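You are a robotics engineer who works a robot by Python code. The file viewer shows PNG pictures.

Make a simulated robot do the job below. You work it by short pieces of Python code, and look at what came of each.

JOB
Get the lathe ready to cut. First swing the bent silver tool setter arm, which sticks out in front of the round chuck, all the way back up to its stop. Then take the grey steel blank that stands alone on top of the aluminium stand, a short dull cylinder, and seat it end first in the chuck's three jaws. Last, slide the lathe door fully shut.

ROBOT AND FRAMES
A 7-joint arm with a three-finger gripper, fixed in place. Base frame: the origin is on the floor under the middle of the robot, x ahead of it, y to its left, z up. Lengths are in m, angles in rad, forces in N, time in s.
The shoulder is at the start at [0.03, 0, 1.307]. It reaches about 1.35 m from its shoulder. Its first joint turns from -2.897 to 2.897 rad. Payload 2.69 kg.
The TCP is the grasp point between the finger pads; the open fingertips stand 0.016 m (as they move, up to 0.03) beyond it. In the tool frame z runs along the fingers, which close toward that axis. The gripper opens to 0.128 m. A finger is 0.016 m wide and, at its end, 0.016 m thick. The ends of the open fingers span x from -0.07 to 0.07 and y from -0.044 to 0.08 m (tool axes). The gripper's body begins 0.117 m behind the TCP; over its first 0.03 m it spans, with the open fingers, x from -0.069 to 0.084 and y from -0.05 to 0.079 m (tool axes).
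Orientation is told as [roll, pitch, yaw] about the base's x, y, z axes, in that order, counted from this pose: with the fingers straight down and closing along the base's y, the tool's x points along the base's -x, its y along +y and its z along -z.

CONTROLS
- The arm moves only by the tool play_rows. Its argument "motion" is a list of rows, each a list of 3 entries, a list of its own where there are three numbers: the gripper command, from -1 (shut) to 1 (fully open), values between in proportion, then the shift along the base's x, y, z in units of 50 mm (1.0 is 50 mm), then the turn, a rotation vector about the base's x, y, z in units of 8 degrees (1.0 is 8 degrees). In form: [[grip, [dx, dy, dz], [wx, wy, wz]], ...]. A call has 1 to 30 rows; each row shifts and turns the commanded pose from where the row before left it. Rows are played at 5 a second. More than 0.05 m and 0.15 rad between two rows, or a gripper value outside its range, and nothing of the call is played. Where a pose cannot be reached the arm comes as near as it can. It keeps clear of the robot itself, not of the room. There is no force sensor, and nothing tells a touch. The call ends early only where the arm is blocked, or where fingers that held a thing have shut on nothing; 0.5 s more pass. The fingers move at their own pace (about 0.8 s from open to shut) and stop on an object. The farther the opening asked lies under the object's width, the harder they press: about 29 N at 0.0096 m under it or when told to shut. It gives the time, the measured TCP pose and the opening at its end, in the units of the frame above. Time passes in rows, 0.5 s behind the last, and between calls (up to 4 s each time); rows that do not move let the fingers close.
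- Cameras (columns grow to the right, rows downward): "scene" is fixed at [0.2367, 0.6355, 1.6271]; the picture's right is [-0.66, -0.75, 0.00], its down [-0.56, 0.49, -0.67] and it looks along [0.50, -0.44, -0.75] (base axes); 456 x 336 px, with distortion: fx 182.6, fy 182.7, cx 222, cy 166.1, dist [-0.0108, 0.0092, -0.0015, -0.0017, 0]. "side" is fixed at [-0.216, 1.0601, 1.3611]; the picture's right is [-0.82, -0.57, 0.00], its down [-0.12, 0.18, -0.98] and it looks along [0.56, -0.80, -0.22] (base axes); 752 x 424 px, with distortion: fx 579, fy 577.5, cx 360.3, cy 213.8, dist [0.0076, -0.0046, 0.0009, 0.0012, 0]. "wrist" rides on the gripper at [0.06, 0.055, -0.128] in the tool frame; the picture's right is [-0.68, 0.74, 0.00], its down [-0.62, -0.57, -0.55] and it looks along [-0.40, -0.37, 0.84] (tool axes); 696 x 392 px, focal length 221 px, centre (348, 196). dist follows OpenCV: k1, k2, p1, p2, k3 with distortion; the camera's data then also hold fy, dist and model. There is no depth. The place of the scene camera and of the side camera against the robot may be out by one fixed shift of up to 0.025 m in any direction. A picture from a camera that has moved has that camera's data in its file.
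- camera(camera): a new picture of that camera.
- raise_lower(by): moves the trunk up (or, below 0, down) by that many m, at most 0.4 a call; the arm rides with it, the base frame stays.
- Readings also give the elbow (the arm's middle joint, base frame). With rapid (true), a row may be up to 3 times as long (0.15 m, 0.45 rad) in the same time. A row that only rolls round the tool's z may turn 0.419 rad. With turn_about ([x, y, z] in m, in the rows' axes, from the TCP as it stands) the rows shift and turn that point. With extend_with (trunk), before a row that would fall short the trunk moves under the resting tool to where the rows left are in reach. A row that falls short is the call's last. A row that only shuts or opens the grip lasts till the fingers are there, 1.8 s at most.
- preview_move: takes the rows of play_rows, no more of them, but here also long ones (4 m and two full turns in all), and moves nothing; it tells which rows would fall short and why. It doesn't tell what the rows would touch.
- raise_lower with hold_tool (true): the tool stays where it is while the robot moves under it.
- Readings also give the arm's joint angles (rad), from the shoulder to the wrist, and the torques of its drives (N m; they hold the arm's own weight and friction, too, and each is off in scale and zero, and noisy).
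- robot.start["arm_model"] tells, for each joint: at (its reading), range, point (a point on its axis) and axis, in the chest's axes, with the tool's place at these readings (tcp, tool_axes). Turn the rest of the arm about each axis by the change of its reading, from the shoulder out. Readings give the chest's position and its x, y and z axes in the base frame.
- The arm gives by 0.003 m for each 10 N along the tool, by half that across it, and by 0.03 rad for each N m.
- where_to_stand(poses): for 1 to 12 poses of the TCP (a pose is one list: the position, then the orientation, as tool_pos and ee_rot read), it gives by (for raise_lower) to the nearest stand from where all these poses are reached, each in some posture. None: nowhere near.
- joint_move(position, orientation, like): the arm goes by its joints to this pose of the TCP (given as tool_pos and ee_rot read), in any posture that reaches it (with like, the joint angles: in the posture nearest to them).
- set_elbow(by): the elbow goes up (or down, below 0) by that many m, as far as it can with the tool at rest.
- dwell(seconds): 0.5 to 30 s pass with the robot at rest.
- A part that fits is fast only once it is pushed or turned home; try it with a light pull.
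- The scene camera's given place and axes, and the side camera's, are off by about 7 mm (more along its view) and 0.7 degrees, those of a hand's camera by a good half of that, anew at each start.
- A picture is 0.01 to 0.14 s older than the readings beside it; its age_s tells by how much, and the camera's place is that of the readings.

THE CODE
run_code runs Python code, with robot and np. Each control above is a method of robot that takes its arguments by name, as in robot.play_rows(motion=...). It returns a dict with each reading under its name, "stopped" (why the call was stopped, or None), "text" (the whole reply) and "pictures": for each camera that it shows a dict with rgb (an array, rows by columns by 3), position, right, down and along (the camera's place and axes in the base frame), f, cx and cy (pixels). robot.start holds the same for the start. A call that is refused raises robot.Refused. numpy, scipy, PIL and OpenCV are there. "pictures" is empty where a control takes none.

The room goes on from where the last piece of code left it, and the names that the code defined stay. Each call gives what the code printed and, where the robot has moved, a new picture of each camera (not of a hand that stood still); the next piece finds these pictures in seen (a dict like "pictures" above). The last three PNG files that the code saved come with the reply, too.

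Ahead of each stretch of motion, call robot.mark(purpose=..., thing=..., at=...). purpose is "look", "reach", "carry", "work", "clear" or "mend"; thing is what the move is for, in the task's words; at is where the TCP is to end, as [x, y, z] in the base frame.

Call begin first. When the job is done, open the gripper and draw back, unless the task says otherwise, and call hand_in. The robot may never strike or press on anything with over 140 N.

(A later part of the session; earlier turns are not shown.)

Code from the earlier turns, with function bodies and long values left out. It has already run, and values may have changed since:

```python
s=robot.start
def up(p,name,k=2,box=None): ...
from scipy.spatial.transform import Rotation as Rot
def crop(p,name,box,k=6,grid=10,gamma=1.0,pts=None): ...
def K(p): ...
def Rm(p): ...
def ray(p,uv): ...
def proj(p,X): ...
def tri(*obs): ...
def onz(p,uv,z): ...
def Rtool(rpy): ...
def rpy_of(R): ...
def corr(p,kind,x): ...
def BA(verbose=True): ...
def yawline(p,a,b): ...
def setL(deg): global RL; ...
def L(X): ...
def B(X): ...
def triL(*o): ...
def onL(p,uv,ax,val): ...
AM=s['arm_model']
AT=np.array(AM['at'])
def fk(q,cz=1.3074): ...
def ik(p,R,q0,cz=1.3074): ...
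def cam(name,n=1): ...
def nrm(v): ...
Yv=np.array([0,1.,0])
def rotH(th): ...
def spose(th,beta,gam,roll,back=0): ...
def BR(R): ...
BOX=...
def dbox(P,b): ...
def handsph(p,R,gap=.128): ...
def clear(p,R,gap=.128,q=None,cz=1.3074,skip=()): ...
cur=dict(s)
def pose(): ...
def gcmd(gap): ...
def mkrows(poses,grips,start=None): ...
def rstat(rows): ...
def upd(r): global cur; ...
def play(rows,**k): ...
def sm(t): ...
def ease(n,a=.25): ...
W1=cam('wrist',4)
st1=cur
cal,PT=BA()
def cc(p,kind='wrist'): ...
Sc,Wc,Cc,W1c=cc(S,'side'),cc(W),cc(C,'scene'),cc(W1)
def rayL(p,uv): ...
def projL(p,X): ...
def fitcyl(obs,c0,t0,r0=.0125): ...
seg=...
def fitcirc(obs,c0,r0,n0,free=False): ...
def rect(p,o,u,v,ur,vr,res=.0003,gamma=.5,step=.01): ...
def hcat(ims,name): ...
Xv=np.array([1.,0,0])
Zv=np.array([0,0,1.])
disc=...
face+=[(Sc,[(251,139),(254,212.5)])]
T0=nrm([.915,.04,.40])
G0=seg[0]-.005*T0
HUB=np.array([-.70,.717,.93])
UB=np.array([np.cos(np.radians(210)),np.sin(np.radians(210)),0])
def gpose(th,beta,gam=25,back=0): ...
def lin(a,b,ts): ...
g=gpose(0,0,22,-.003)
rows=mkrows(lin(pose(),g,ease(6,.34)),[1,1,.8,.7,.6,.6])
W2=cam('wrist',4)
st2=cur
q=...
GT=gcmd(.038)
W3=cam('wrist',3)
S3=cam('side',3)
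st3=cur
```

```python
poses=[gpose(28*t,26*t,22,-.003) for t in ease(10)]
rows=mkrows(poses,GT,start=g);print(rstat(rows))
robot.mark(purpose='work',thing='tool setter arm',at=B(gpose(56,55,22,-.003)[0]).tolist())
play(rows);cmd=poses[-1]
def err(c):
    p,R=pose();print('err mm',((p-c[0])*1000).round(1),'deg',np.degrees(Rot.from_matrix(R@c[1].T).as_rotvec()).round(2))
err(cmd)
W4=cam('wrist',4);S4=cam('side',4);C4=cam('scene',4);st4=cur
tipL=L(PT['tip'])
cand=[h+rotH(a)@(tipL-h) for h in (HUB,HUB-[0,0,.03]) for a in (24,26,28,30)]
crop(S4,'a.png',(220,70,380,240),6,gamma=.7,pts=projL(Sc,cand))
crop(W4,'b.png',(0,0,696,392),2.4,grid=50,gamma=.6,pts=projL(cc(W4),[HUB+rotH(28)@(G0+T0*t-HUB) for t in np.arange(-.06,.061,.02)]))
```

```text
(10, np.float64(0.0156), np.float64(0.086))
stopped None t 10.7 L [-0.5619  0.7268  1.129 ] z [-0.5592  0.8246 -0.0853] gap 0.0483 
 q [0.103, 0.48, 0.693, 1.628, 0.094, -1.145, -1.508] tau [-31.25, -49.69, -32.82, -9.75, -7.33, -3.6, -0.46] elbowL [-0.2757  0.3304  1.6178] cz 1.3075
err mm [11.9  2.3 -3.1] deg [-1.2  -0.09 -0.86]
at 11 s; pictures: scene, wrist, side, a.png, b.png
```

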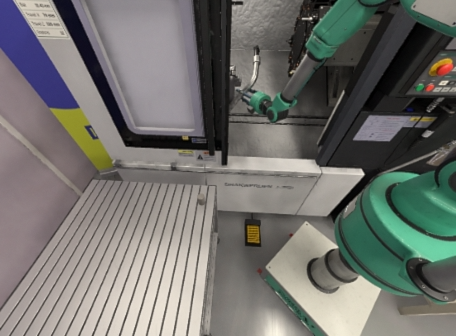

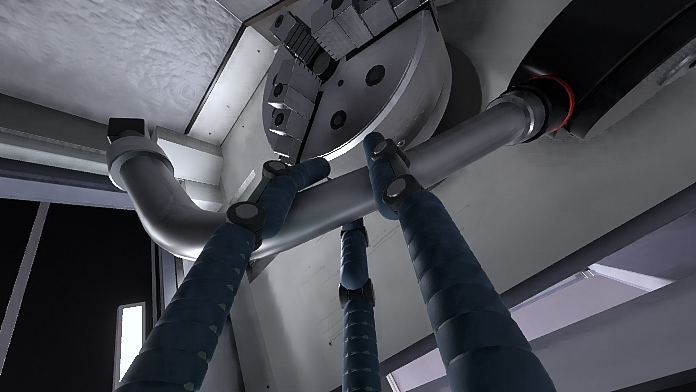

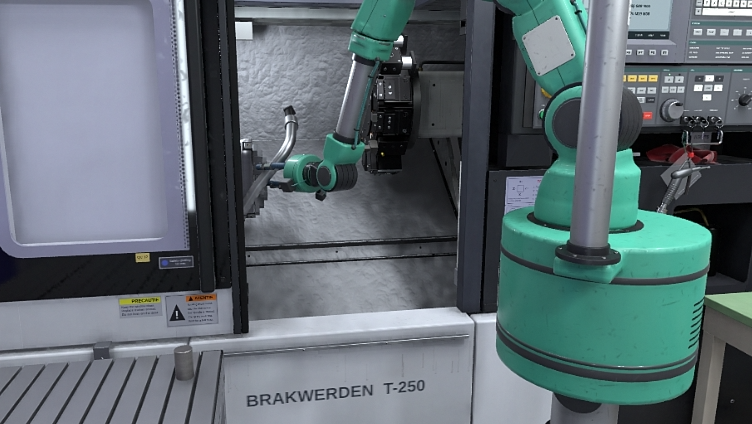

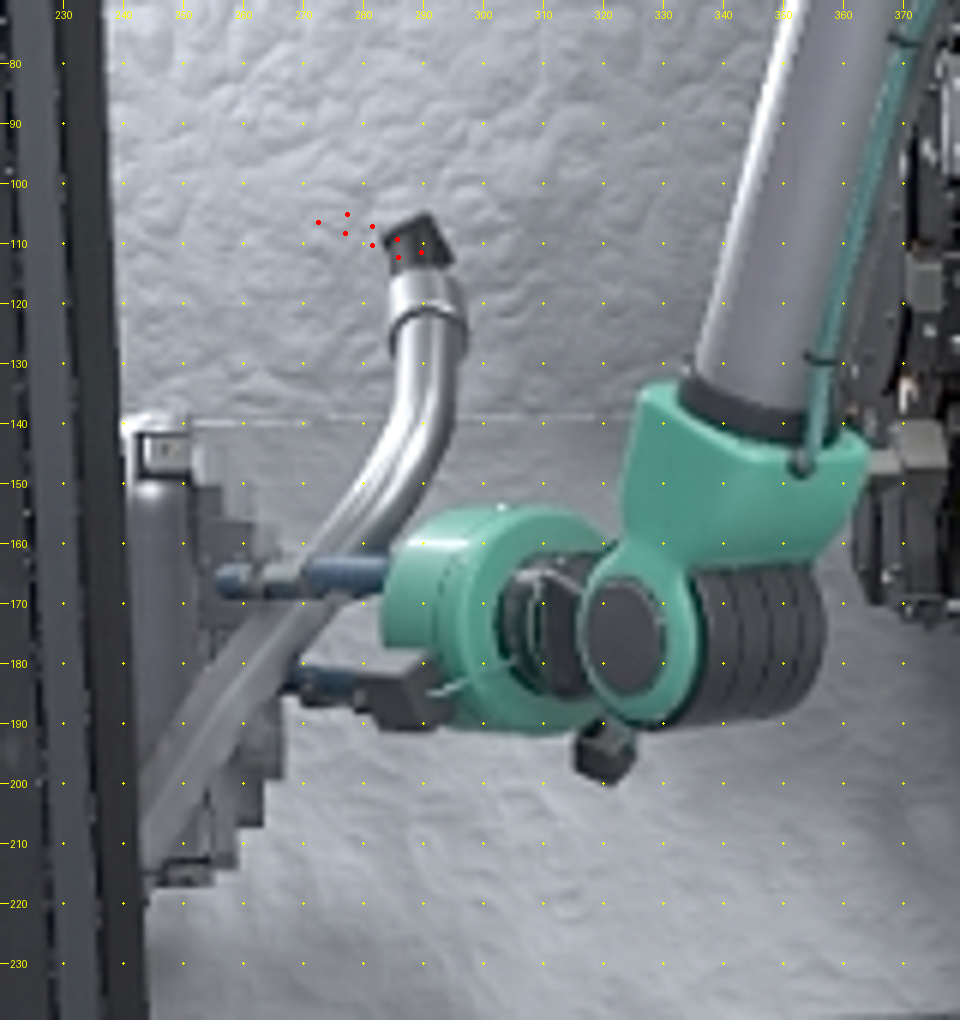

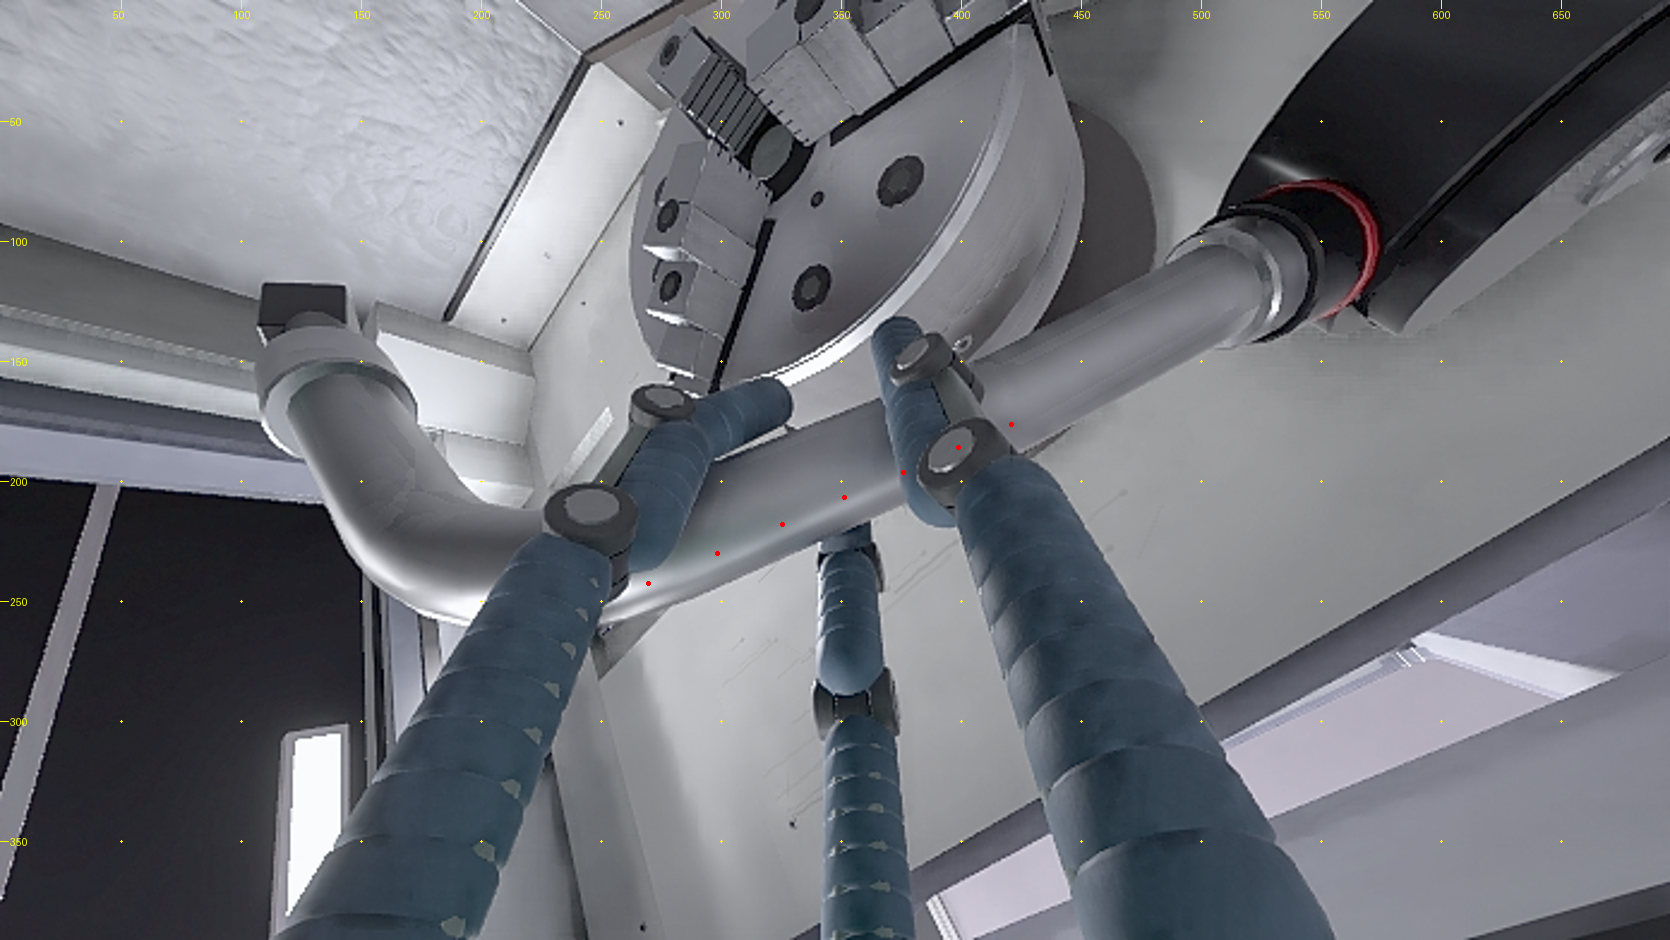

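```python
def frames(q,cz=1.3074):
    R=np.eye(3);t=np.array([0,0,cz]);P=[];A=[];F=[]
    for i in range(7):
        p=np.array(AM['point'][i]);a=nrm(AM['axis'][i]);P.append(R@p+t);A.append(R@a)
        Ri=Rot.from_rotvec(a*(q[i]-AT[i])).as_matrix();t=t+R@(p-Ri@p);R=R@Ri
    return np.array(P),np.array(A),R@np.array(AM['tcp'])+t
def greg(q):
    P,A,T=frames(q);pts=[(P[2],1),(P[3],2),(P[4],3),(P[5],3),(T,6)];Y=np.zeros((7,5))
    for k,(c,j) in enumerate(pts):
        for i in range(j+1): Y[i,k]=np.cross(A[i],c-P[i])[2]*9.81
    return Y
FREE=[s,st1,st2]
def gfit():
    global GM
    Y=np.vstack([np.c_[greg(r['joint angles']),np.eye(7)] for r in FREE]+[np.c_[np.zeros((7,5)),np.eye(7)*.3]]);y=np.r_[np.concatenate([r['joint torques'] for r in FREE]),np.zeros(7)]
    GM=np.linalg.lstsq(Y,y,rcond=None)[0];return (Y@GM-y).round(1)
print(gfit(),GM)
def force(r):
    q=r['joint angles'];d=np.array(r['joint torques'])-np.c_[greg(q),np.eye(7)]@GM
    P,A,T=frames(q);J=np.c_[np.cross(A,T-P),A];w=1/np.array([1,1.2,1,.6,.3,.3,.2])
    x=np.linalg.lstsq(np.vstack([J*w[:,None],np.c_[np.zeros((3,3)),np.eye(3)/.7]]),np.r_[d*w,0,0,0],rcond=None)[0]
    return L(x[:3]).round(1),L(x[3:]).round(2)
print('force by robot',force(st3),force(st4))
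crop(S4,'a.png',(270,95,310,140),16,gamma=.7,grid=5)
crop(S3,'b.png',(310,135,350,180),16,gamma=.7,grid=5)
crop(W3,'c.png',(150,170,240,260),8,gamma=.5)
```

```text
[ 0.4  0.7 -0.1 -0.7 -0.1  0.1  0.   0.1 -1.1 -0.1  0.6 -0.   0.  -0.  -0.4  0.7  0.2 -0.3  0.1 -0.1  0.1 -0.3 -1.1 -0.2  1.4  0.  -0.  -0.1] [ 5.7049  0.4197  2.8086  1.6279  0.8106 -0.8349 -3.8009 -0.5482  4.7015  0.0855 -0.0049 -0.4048]
force by robot (array([ 2.8,  1.8, -1.6]), array([ 0.35,  0.07, -0.35])) (array([-28.3, -19.4,   7.5]), array([-0.24, -0.28, -1.19]))
at 11 s; pictures: a.png, b.png, c.png
```

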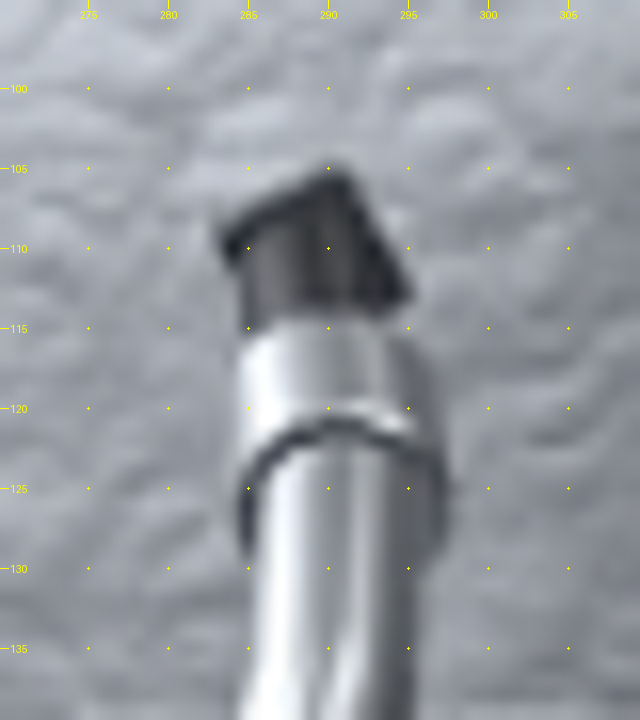

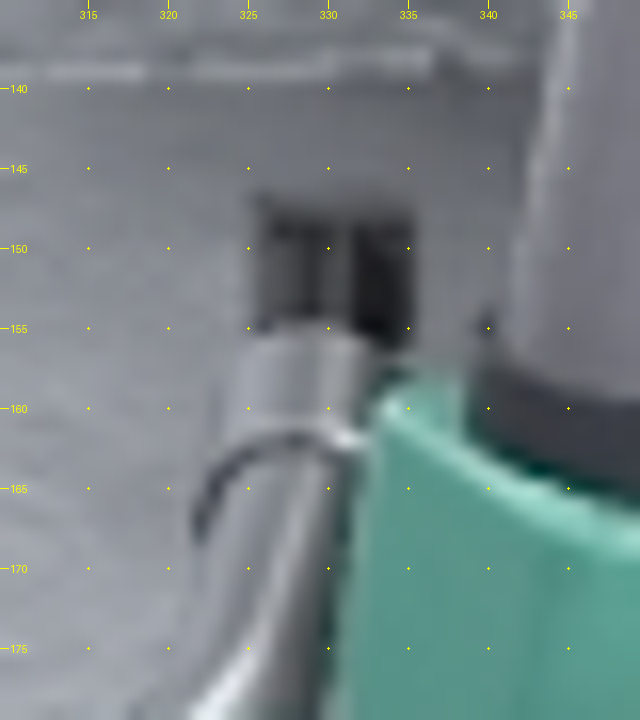

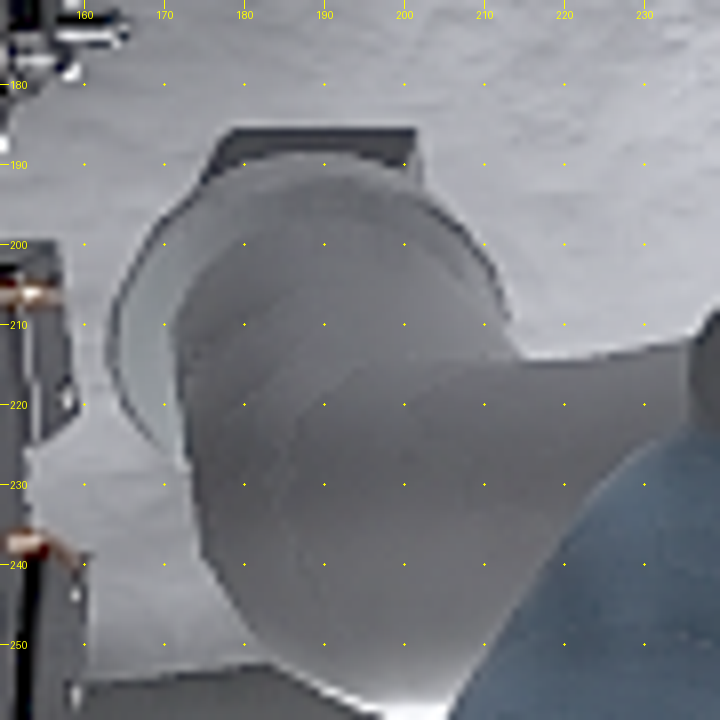

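```python
W4c=cc(W4);W3c=cc(W3);W2c=cc(W2)
print('tip now',onL(Sc,(286.8,106.7),1,tipL[1]),tipL)
rootL=np.array([-0.6276,0.7167,0.9861])
def tubepts(p,th,hub=None):
    hub=HUB if hub is None else hub
    o=L(p['position']);out=[]
    for t in np.arange(-.06,.045,.02):
        c=hub+rotH(th)@(G0+seg[1]*t-hub);n=nrm(np.cross(rotH(th)@seg[1],c-o));out+=[c+n*.0145,c-n*.0145]
    out+=[hub+rotH(th)@(x-hub) for x in (rootL,tipL)]
    return projL(p,out)
crop(W3,'a.png',(100,40,620,290),3,grid=50,gamma=.6,pts=tubepts(W3c,0))
crop(W4,'b.png',(100,40,620,290),3,grid=50,gamma=.6,pts=tubepts(W4c,25.7))
crop(S4,'c.png',(230,95,320,225),8,gamma=.7,pts=tubepts(Sc,25.7))
p,R=pose();print('tube in tool',R.T@(HUB+rotH(25.7)@(G0-HUB)-p))
```

```text
tip now [-0.5001  0.9507  1.3   ] [-0.3649  0.9507  1.1691]
tube in tool [-0.0106 -0.0013 -0.0029]
at 11 s; pictures: a.png, b.png, c.png
```

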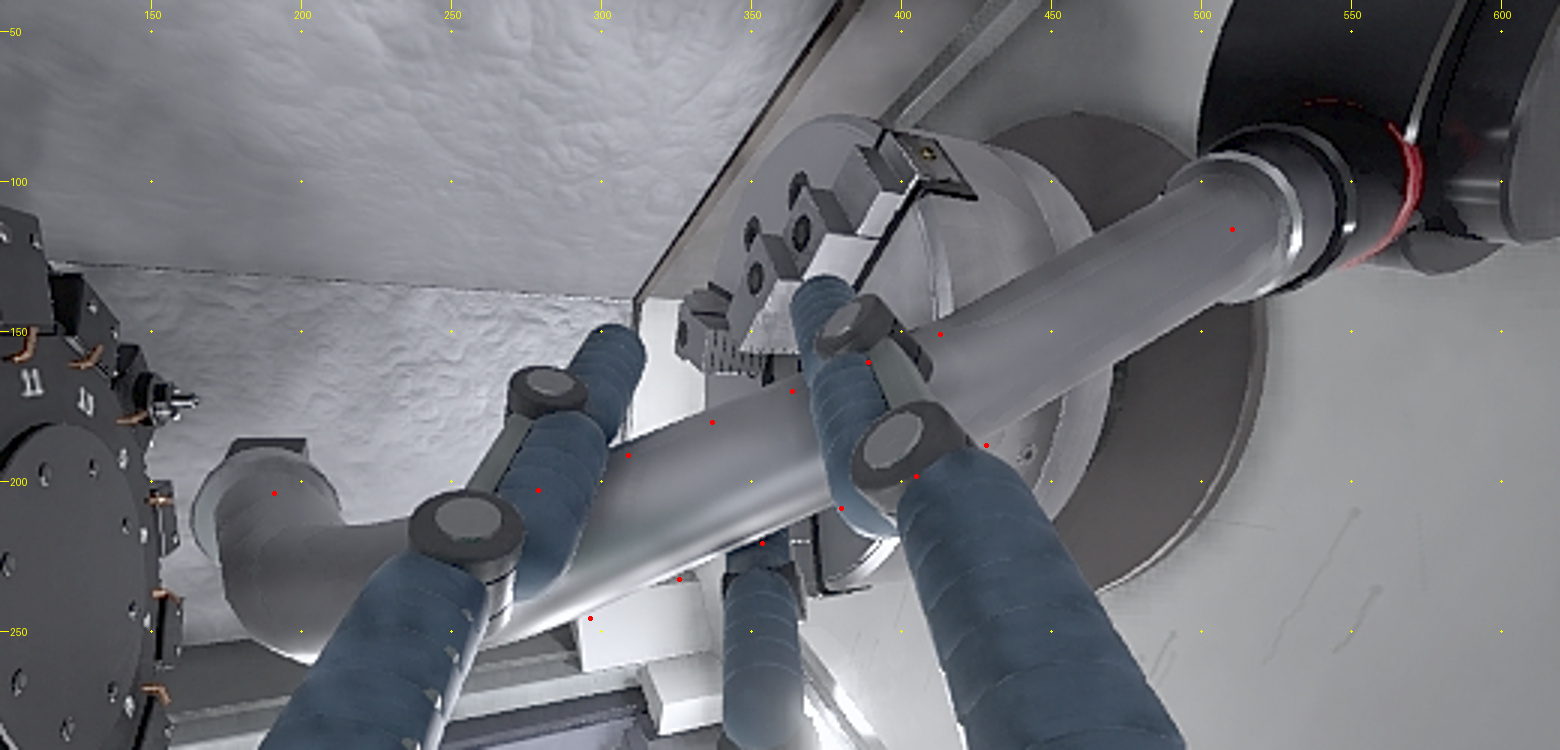

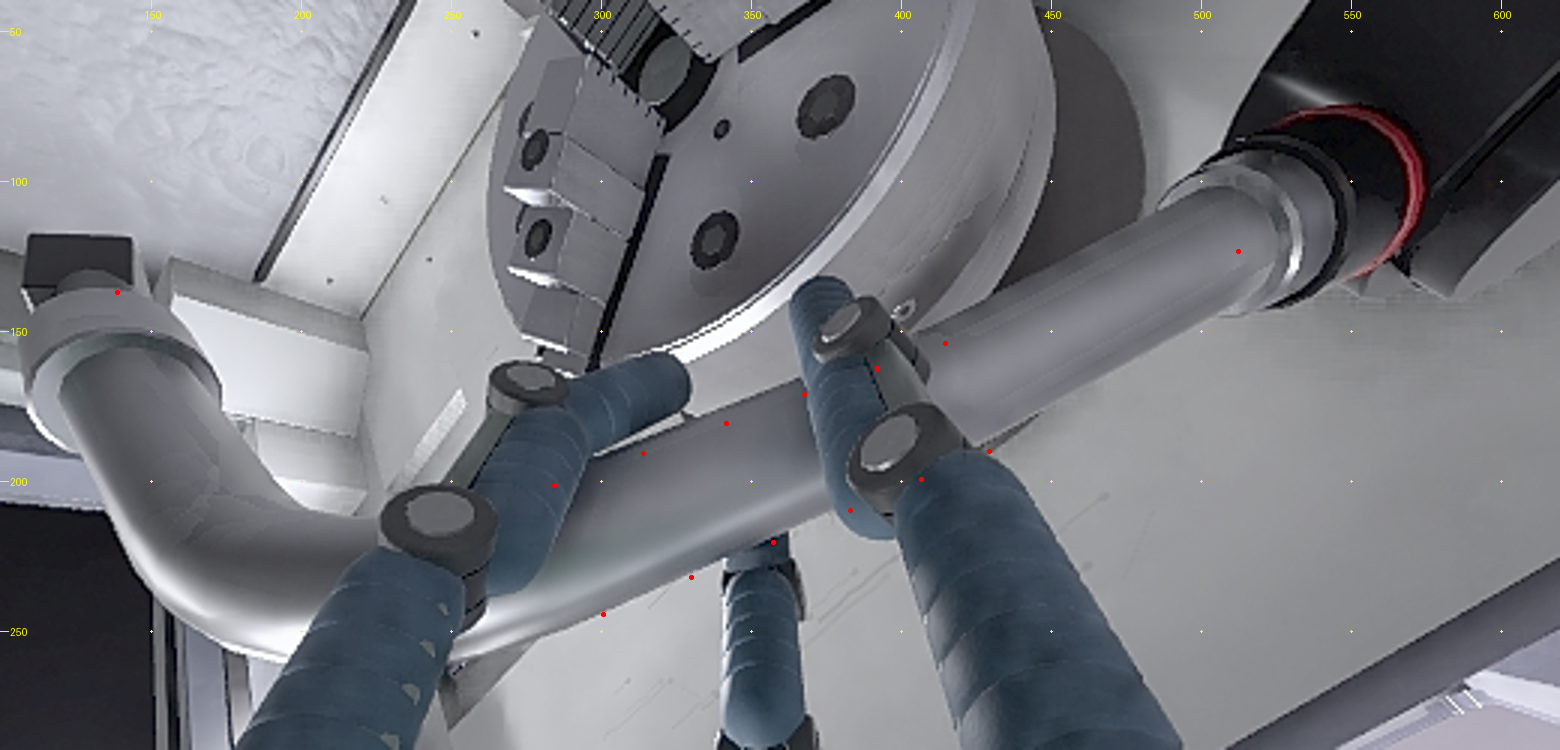

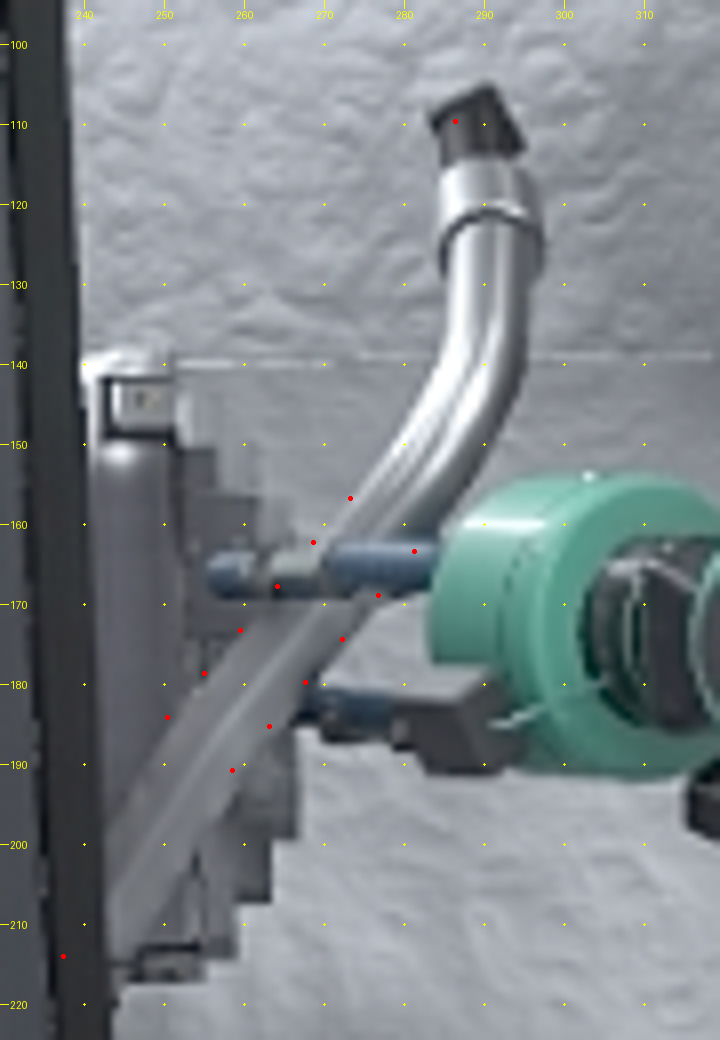

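```python
def gp2(th):
    be=26+(th-28)*24/30
    p,R=gpose(th,be,22,-.003)
    rad=rotH(th)@nrm(G0-HUB)
    return p+rad*(.003*sm((th-28)/5)+.005*(th-28)/26)+Yv*.002*sm((th-28)/5),R
TH=28
def swing(th,n):
    global TH,cmd
    poses=[gp2(TH+(th-TH)*t) for t in ease(n,.3)]
    play(mkrows(poses,GT,start=cmd));cmd=poses[-1];TH=th;err(cmd)
    F,M=force(cur);rad=rotH(th-2)@nrm(G0-HUB);print('F',F,'M',M,'tan',round(F@np.cross(rad,Yv),1),'rad',round(F@rad,1))
swing(33,3)
S5=cam('side',2)
crop(S5,'a.png',(230,80,320,225),6,gamma=.7,pts=tubepts(Sc,30.7))
```

```text
stopped None t 11.8 L [-0.5801  0.728   1.1411] z [-0.5987  0.7943 -0.1036] gap 0.0477 
 q [0.105, 0.469, 0.672, 1.625, 0.04, -1.093, -1.593] tau [-25.6, -53.3, -34.63, -11.57, -5.29, -4.93, -0.26] elbowL [-0.2683  0.3281  1.6271] cz 1.3074
err mm [10.3  1.2 -5.1] deg [-0.84 -0.74 -0.79]
F [-22.  -16.8  11. ] M [-0.21 -0.07 -1.25] tan 24.6 rad -0.6
at 12 s; pictures: scene, wrist, side, a.png
```

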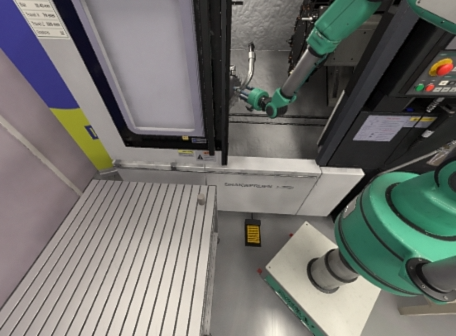

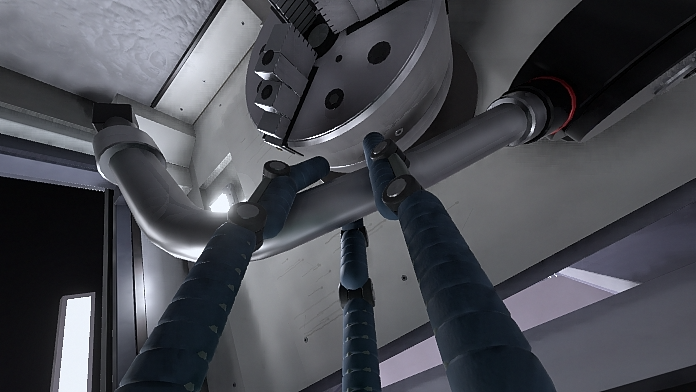

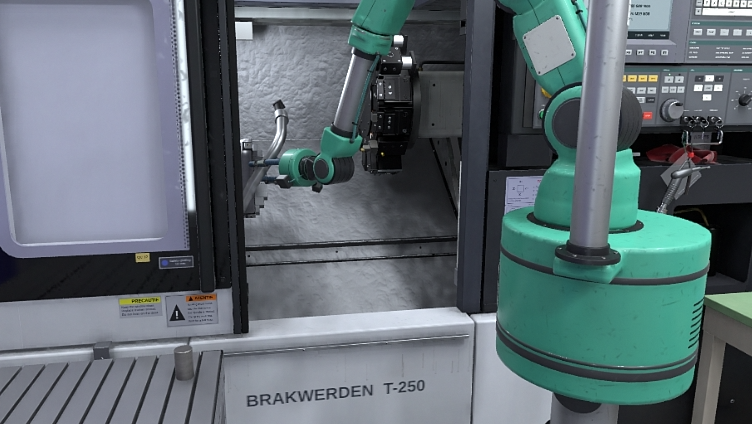

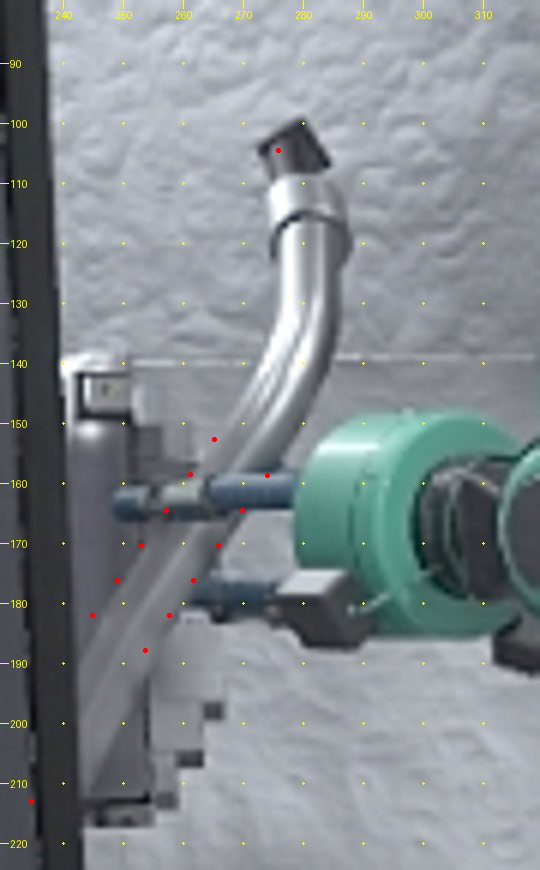

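```python
W5=seen['wrist'];SW={}
def tanF():
    F,M=force(cur);rad=rotH(TH-2)@nrm(G0-HUB);return F@np.cross(rad,Yv)
for th in (40,46,51):
    swing(th,3);SW[th]=(cam('wrist',2),cur)
    if tanF()>38 or cur['stopped']: break
crop(SW[TH][0],'a.png',(0,0,696,392),2.4,grid=50,gamma=.6,pts=tubepts(cc(SW[TH][0]),TH-2.3))
```

```text
stopped None t 12.8 L [-0.608   0.729   1.1565] z [-0.6487  0.7471 -0.1448] gap 0.0468 
 q [0.101, 0.459, 0.639, 1.611, -0.035, -0.99, -1.698] tau [-25.28, -52.3, -34.48, -11.59, -4.85, -4.96, 0.21] elbowL [-0.2679  0.3224  1.6412] cz 1.3075
err mm [ 9.7  1.6 -2.9] deg [-0.47 -1.42 -0.87]
F [-20.7 -17.    9.8] M [-0.37  0.33 -0.89] tan 22.8 rad 1.7
stopped None t 13.8 L [-0.632   0.7297  1.1647] z [-0.6881  0.7016 -0.1852] gap 0.0461 
 q [0.098, 0.459, 0.611, 1.588, -0.112, -0.902, -1.763] tau [-26.98, -48.99, -32.03, -10.3, -4.04, -4.08, 0.11] elbowL [-0.2644  0.3205  1.6479] cz 1.3075
err mm [10.5  2.  -3.4] deg [ 0.   -1.42 -0.91]
F [-22.2 -17.4   5.4] M [-0.28  0.18 -1.44] tan 22.8 rad -0.5
stopped None t 15.2 L [-0.6563  0.7294  1.1713] z [-0.7205  0.6562 -0.2241] gap 0.0441 
 q [0.096, 0.466, 0.585, 1.564, -0.19, -0.824, -1.794] tau [-25.52, -48.83, -30.67, -9.29, -3.53, -4.04, 0.26] elbowL [-0.2686  0.319   1.6499] cz 1.3075
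err mm [ 7.5  1.4 -2. ] deg [ 0.51 -1.23 -0.58]
F [-19.  -18.1   4.7] M [-0.41  0.25 -1.08] tan 19.5 rad 1.3
at 15 s; pictures: scene, wrist, side, a.png
```

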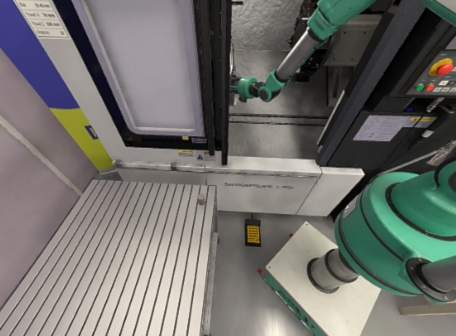

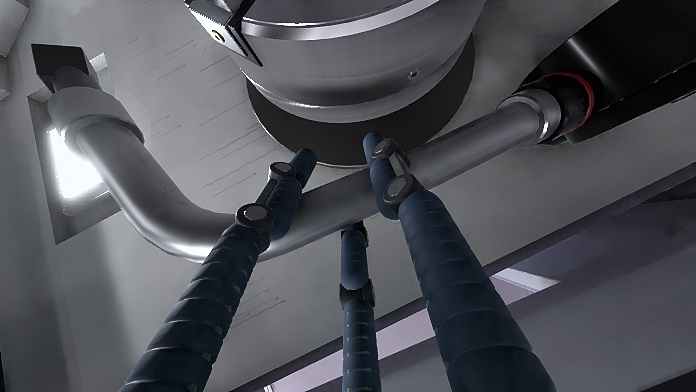

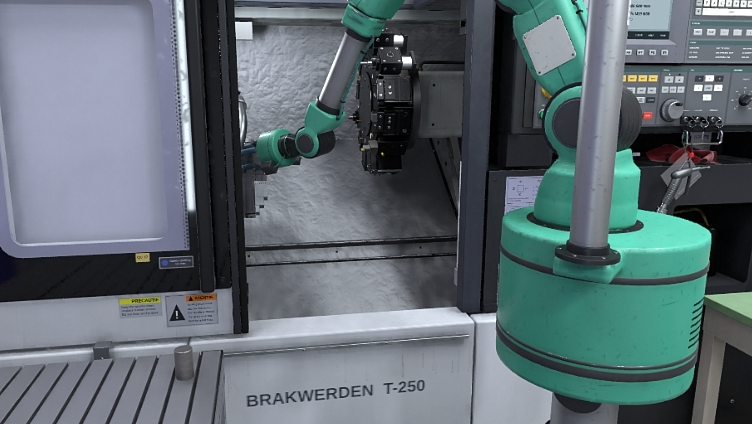

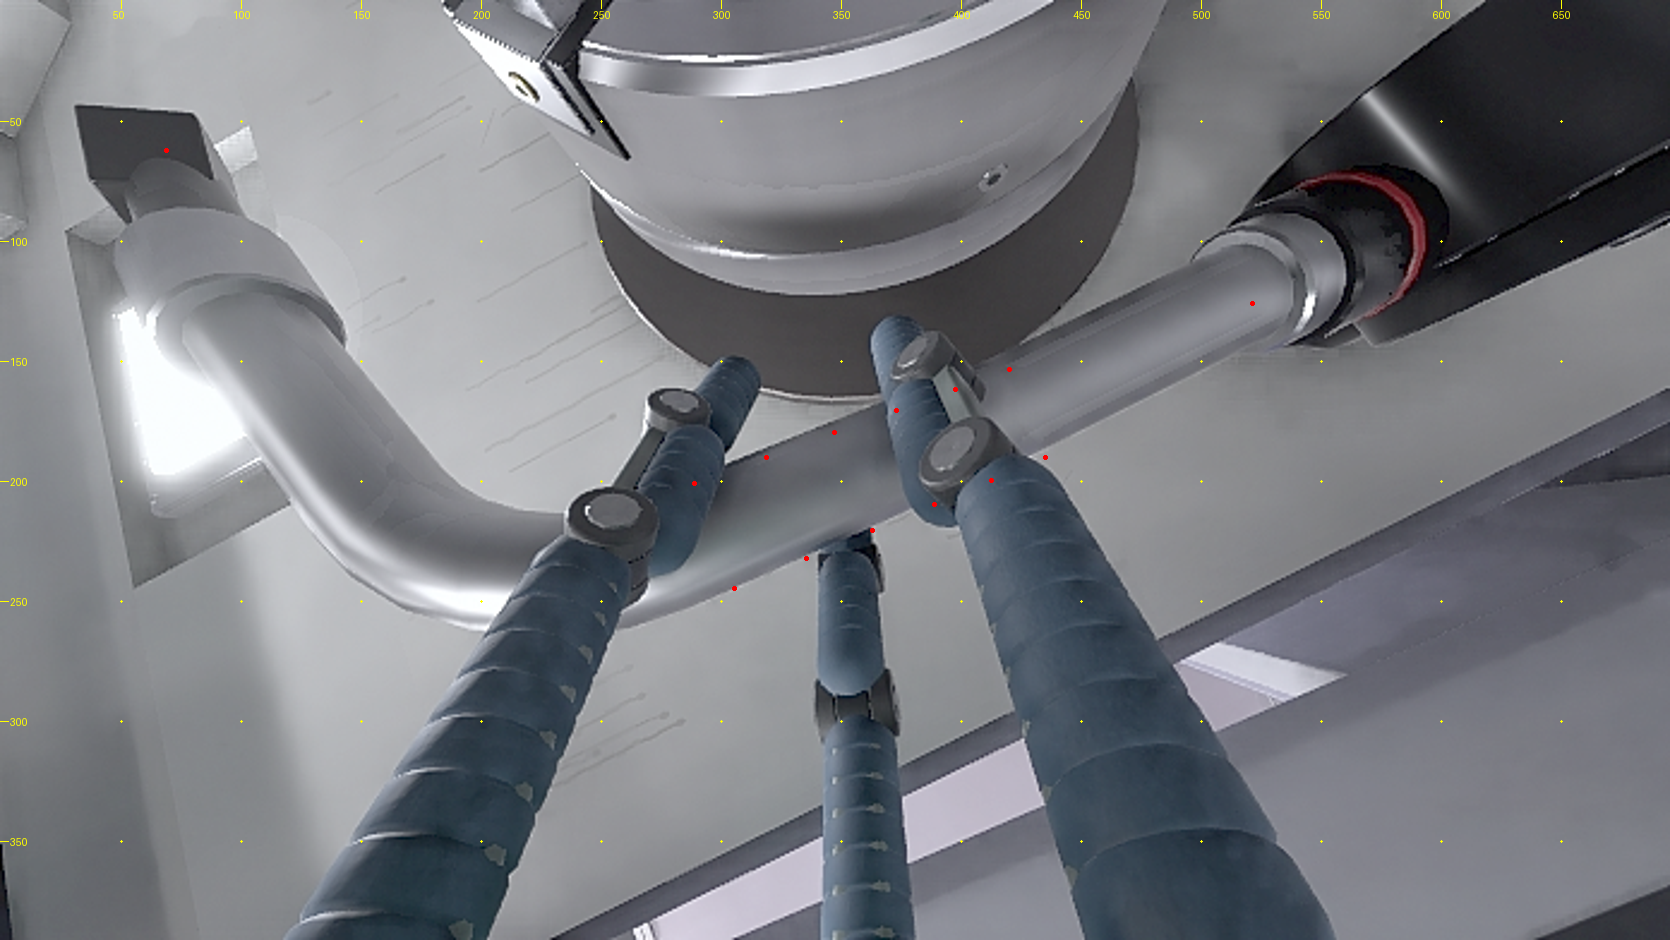

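```python
def blob(p,uv,r=5,dark=True):
    g=p['rgb'].astype(float).mean(2);x,y=int(round(uv[0])),int(round(uv[1]))
    a=g[y-r:y+r+1,x-r:x+r+1];b=np.median(np.r_[a[0],a[-1],a[:,0],a[:,-1]]);w=(b-a) if dark else (a-b)
    w=np.clip(w-.25*w.max(),0,.3*w.max());Y,X=np.mgrid[-r:r+1,-r:r+1]
    return (round(x+(w*X).sum()/w.sum(),2),round(y+(w*Y).sum()/w.sum(),2))
W51=SW[51][0]
print(triL((W1c,blob(W1,(492.5,227.3))),(W3c,blob(W3,(542,304),7))))
print(triL((W1c,blob(W1,(453.7,307))),(W4c,blob(W4,(330,343)))))
print(triL((W1c,blob(W1,(492.5,227.3))),(cc(W5),blob(W5,(404,278),7))))
print(fitcirc(disc+[(cc(W51),[(246,85),(270,133),(350,166.5),(430,145),(465,92),(473.5,50)])],[-.77,.9,1.09],.15,Xv))
def handsph(p,R,gap=.128):
    r=gap/2+.008;o=[]
    for a in np.radians([90,210,330]):
        u=np.array([np.cos(a),np.sin(a),0])
        for z,rr,rad in((.022,r,.009),(0,r,.009),(-.015,r+.006,.011),(-.06,r+.006,.011)): o.append((u*rr+[0,0,z],rad))
    o+=[([0,0,-.125],.054),([0,0,-.15],.054),([0,0,-.18],.054),([0,0,-.23],.04),([0,0,-.28],.06),([.068,.062,-.14],.026),([-.045,.04,-.135],.022),([-.045,.04,-.16],.022)]
    return np.array([p+R@np.array(a) for a,_ in o]),np.array([b for _,b in o])
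for th in (55,59,63,67):
    p,R=gp2(th);P,r=handsph(p,R,.046);print(th,p,{k:round((dbox(P,BOX[k])-r).min(),3) for k in('door','ljamb','wall','chuck')})
```

```text
(array([-0.7846,  0.669 ,  1.2006]), [[-0.4, 0.1], [0.7, -0.0]])
(array([-0.7816,  0.6678,  1.4006]), [[-0.3, 0.2], [0.4, -0.1]])
(array([-0.7799,  0.6665,  1.1987]), [[-0.1, 0.2], [0.2, -0.2]])
(array([-0.7722,  0.9072,  1.0843]), np.float64(0.14976234020476026), array([ 1., -0., -0.]), array([-0.4, -0.5, -1.5,  1.6,  0.4,  2.4, -0.5,  0.3, -2.8,  3.5,  0.6, -0.4, -1.6,  3.3, -1.9, -3. ,  3.3, -2.8,  0. , -0. ,  0.1, -0. ]))
55 [-0.6812  0.7281  1.176 ] {'door': np.float64(0.052), 'ljamb': np.float64(0.066), 'wall': np.float64(0.038), 'chuck': np.float64(0.02)}
59 [-0.6988  0.7283  1.1776] {'door': np.float64(0.047), 'ljamb': np.float64(0.058), 'wall': np.float64(0.021), 'chuck': np.float64(0.021)}
63 [-0.7166  0.7284  1.1778] {'door': np.float64(0.043), 'ljamb': np.float64(0.053), 'wall': np.float64(0.004), 'chuck': np.float64(0.021)}
67 [-0.7344  0.7286  1.1768] {'door': np.float64(0.041), 'ljamb': np.float64(0.042), 'wall': np.float64(-0.009), 'chuck': np.float64(0.022)}
at 15 s; pictures: none, as the robot has not moved
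```

```python
BOX['wall']=([-1.4,.55,.5],[-.778,1.5,2.0])
for th in (56,61,65):
    swing(th,3);SW[th]=(cam('wrist',2),cur)
    if tanF()>33 or cur['stopped']: break
crop(SW[TH][0],'a.png',(0,0,696,392),2.4,grid=50,gamma=.6,pts=tubepts(cc(SW[TH][0]),TH-2.3))
```

```text
stopped None t 16.2 L [-0.678   0.7308  1.1751] z [-0.7413  0.6119 -0.2758] gap 0.0441 
 q [0.089, 0.478, 0.555, 1.534, -0.265, -0.728, -1.812] tau [-24.93, -49.48, -30.98, -9.13, -2.91, -4.56, 0.27] elbowL [-0.2682  0.3152  1.6542] cz 1.3075
err mm [ 7.5  2.6 -1.4] deg [ 0.61 -1.14 -0.68]
F [-16.6 -19.3   4.9] M [-0.27  0.41 -0.93] tan 16.9 rad 3.4
stopped None t 17.3 L [-0.7033  0.7306  1.1767] z [-0.7576  0.5599 -0.3356] gap 0.0446 
 q [0.08, 0.499, 0.518, 1.496, -0.372, -0.627, -1.801] tau [-17.33, -50.39, -30.68, -8.61, -1.31, -4.25, 0.19] elbowL [-0.2751  0.3183  1.6557] cz 1.3074
err mm [ 4.4  2.2 -1.2] deg [ 0.84 -1.31 -0.36]
F [ -8.3 -16.    5. ] M [-0.25  0.37 -0.67] tan 8.3 rad 4.9
stopped None t 18.8 L [-0.7133  0.7366  1.1749] z [-0.7743  0.5072 -0.3785] gap 0.0451 
 q [0.091, 0.525, 0.48, 1.473, -0.525, -0.567, -1.707] tau [-46.57, -54.04, -32.83, -11.33, -3.71, -7.89, -0.18] elbowL [-0.274   0.3255  1.6547] cz 1.3072
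err mm [12.2  8.1 -2.6] deg [-0.04 -0.12  0.07]
F [-33.6 -32.    6.4] M [ 0.04 -0.3  -1.59] tan 33.0 rad 8.7
at 19 s; pictures: scene, wrist, side, a.png
```

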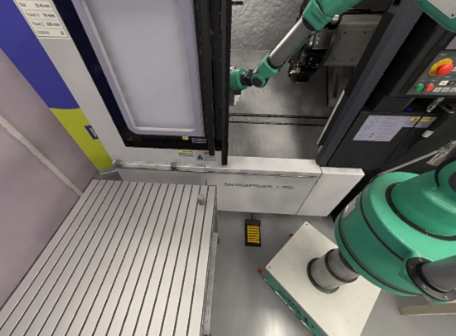

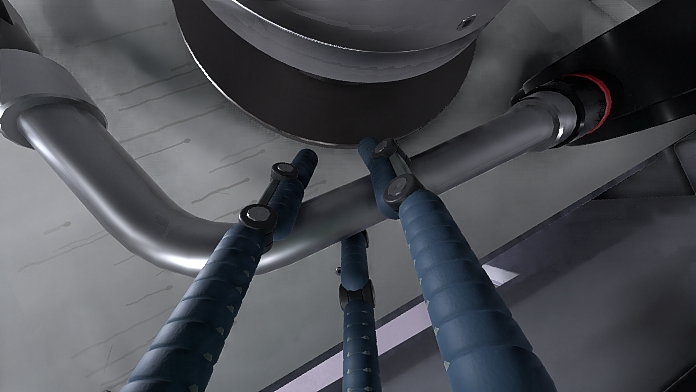

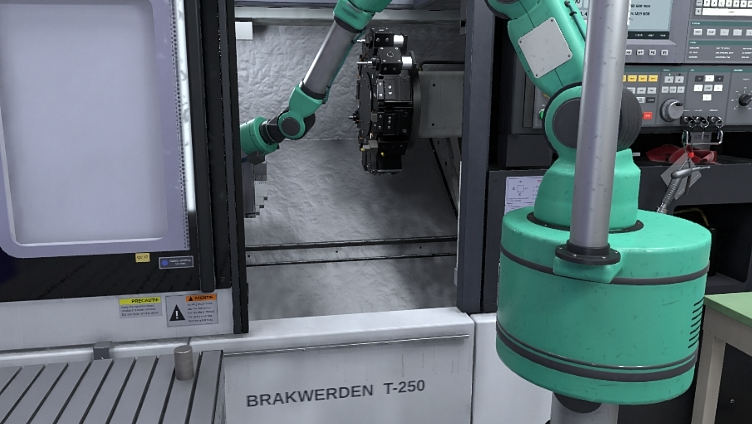

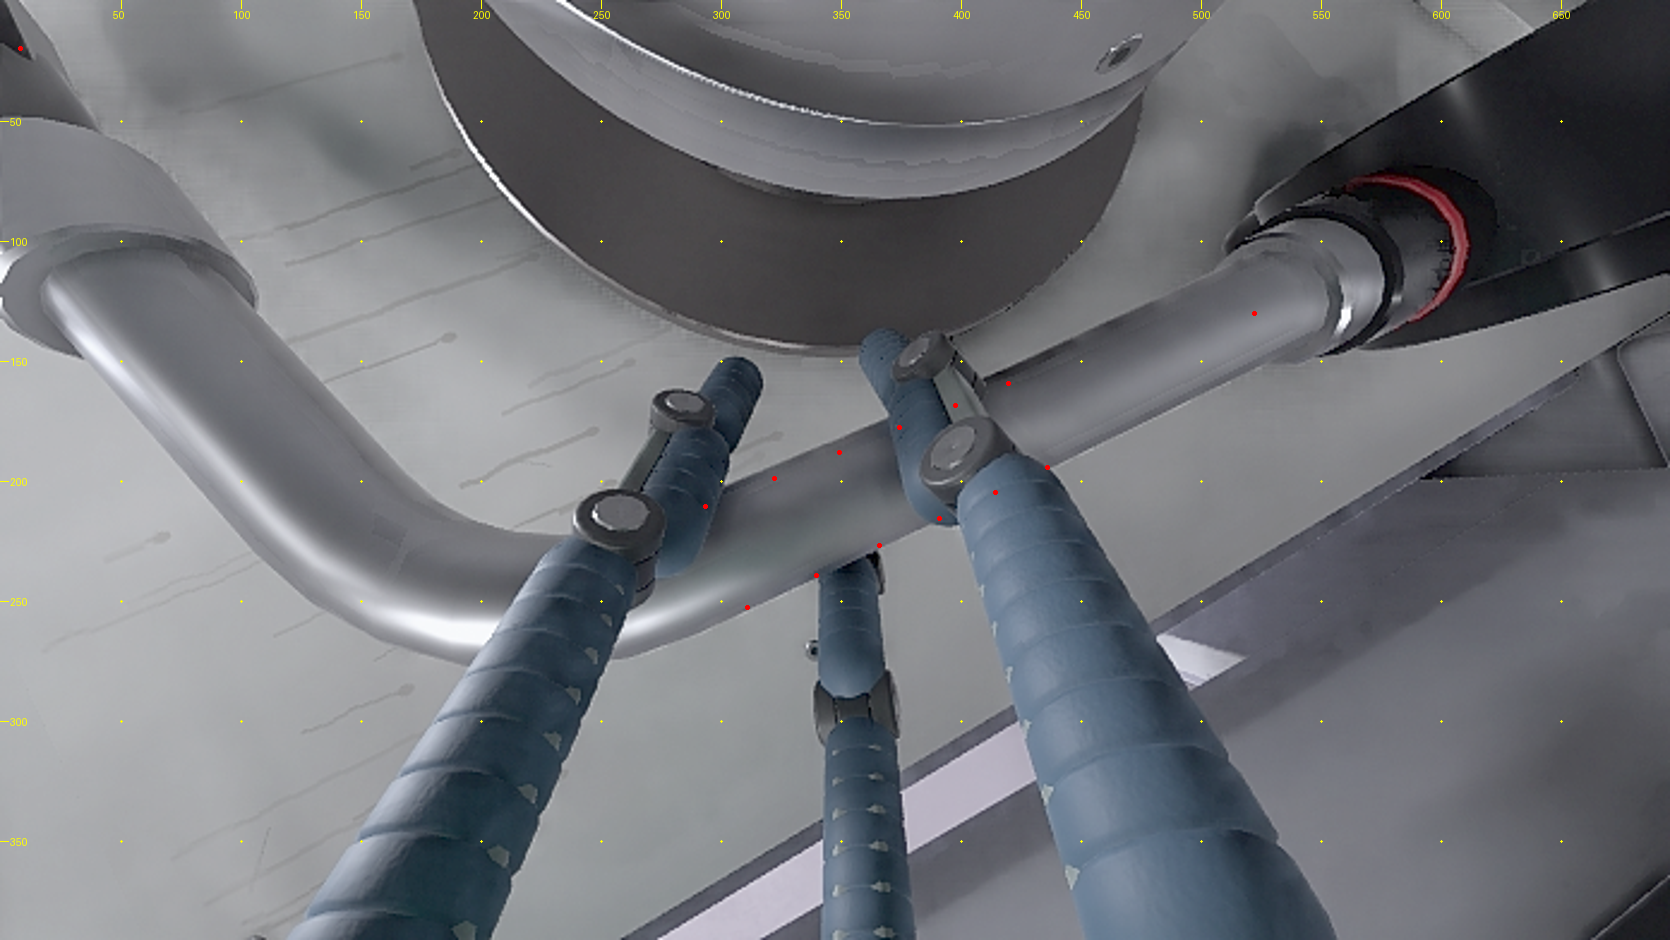

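```python
hcat([rect(cc(SW[t][0]),[0,.719,0],Xv,Zv,(-.80,-.60),(.98,1.30),.0005,step=.02) for t in (56,61,65)],'a.png')
hcat([rect(cc(SW[t][0]),[0,.838,0],Xv,Zv,(-.80,-.66),(1.23,1.37),.0003,step=.01) for t in (56,61,65)],'b.png')
```

```text
at 19 s; pictures: a.png, b.png
```

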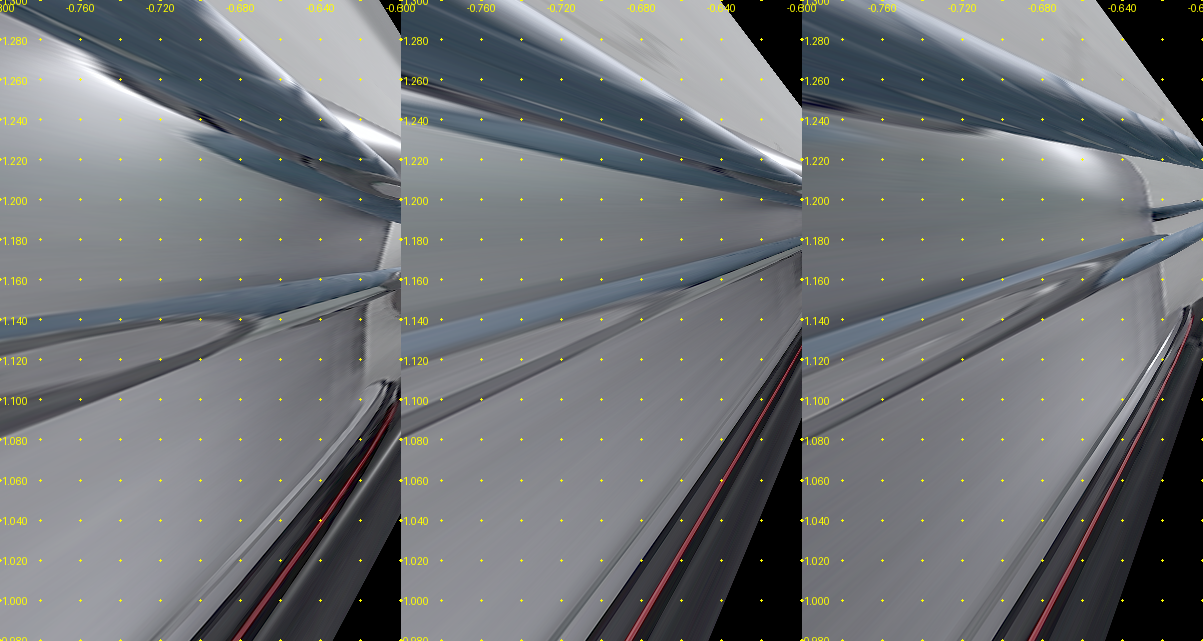

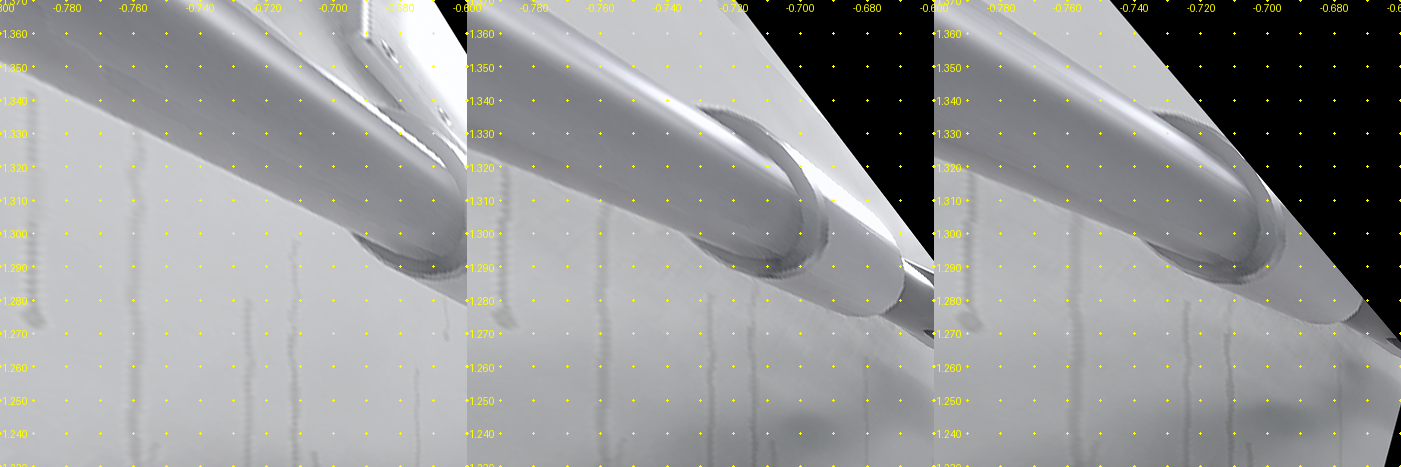

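```python
c2=(cmd[0]+np.array([-.0055,-.001,0]),cmd[1])
robot.mark(purpose='work',thing='tool setter arm',at=B(c2[0]).tolist())
play(mkrows(lin(cmd,c2,[.5,1]),GT,start=cmd));cmd=c2;err(cmd);print(force(cur))
SW[66]=(cam('wrist',2),cur)
hcat([rect(cc(SW[t][0]),[0,.838,0],Xv,Zv,(-.80,-.66),(1.23,1.37),.0003,step=.01) for t in (61,65,66)],'b.png')
```

```text
stopped None t 19.5 L [-0.715   0.7369  1.1757] z [-0.7777  0.5035 -0.3764] gap 0.0456 
 q [0.091, 0.531, 0.478, 1.468, -0.531, -0.569, -1.702] tau [-60.48, -53.01, -32.74, -10.55, -5.04, -8.79, -0.1] elbowL [-0.2741  0.3256  1.652 ] cz 1.3073
err mm [16.   9.4 -1.8] deg [-0.08  0.07  0.32]
(array([-44.8, -40.6,   5.5]), array([-0.09, -0.65, -2.14]))
at 20 s; pictures: scene, wrist, side, b.png
```

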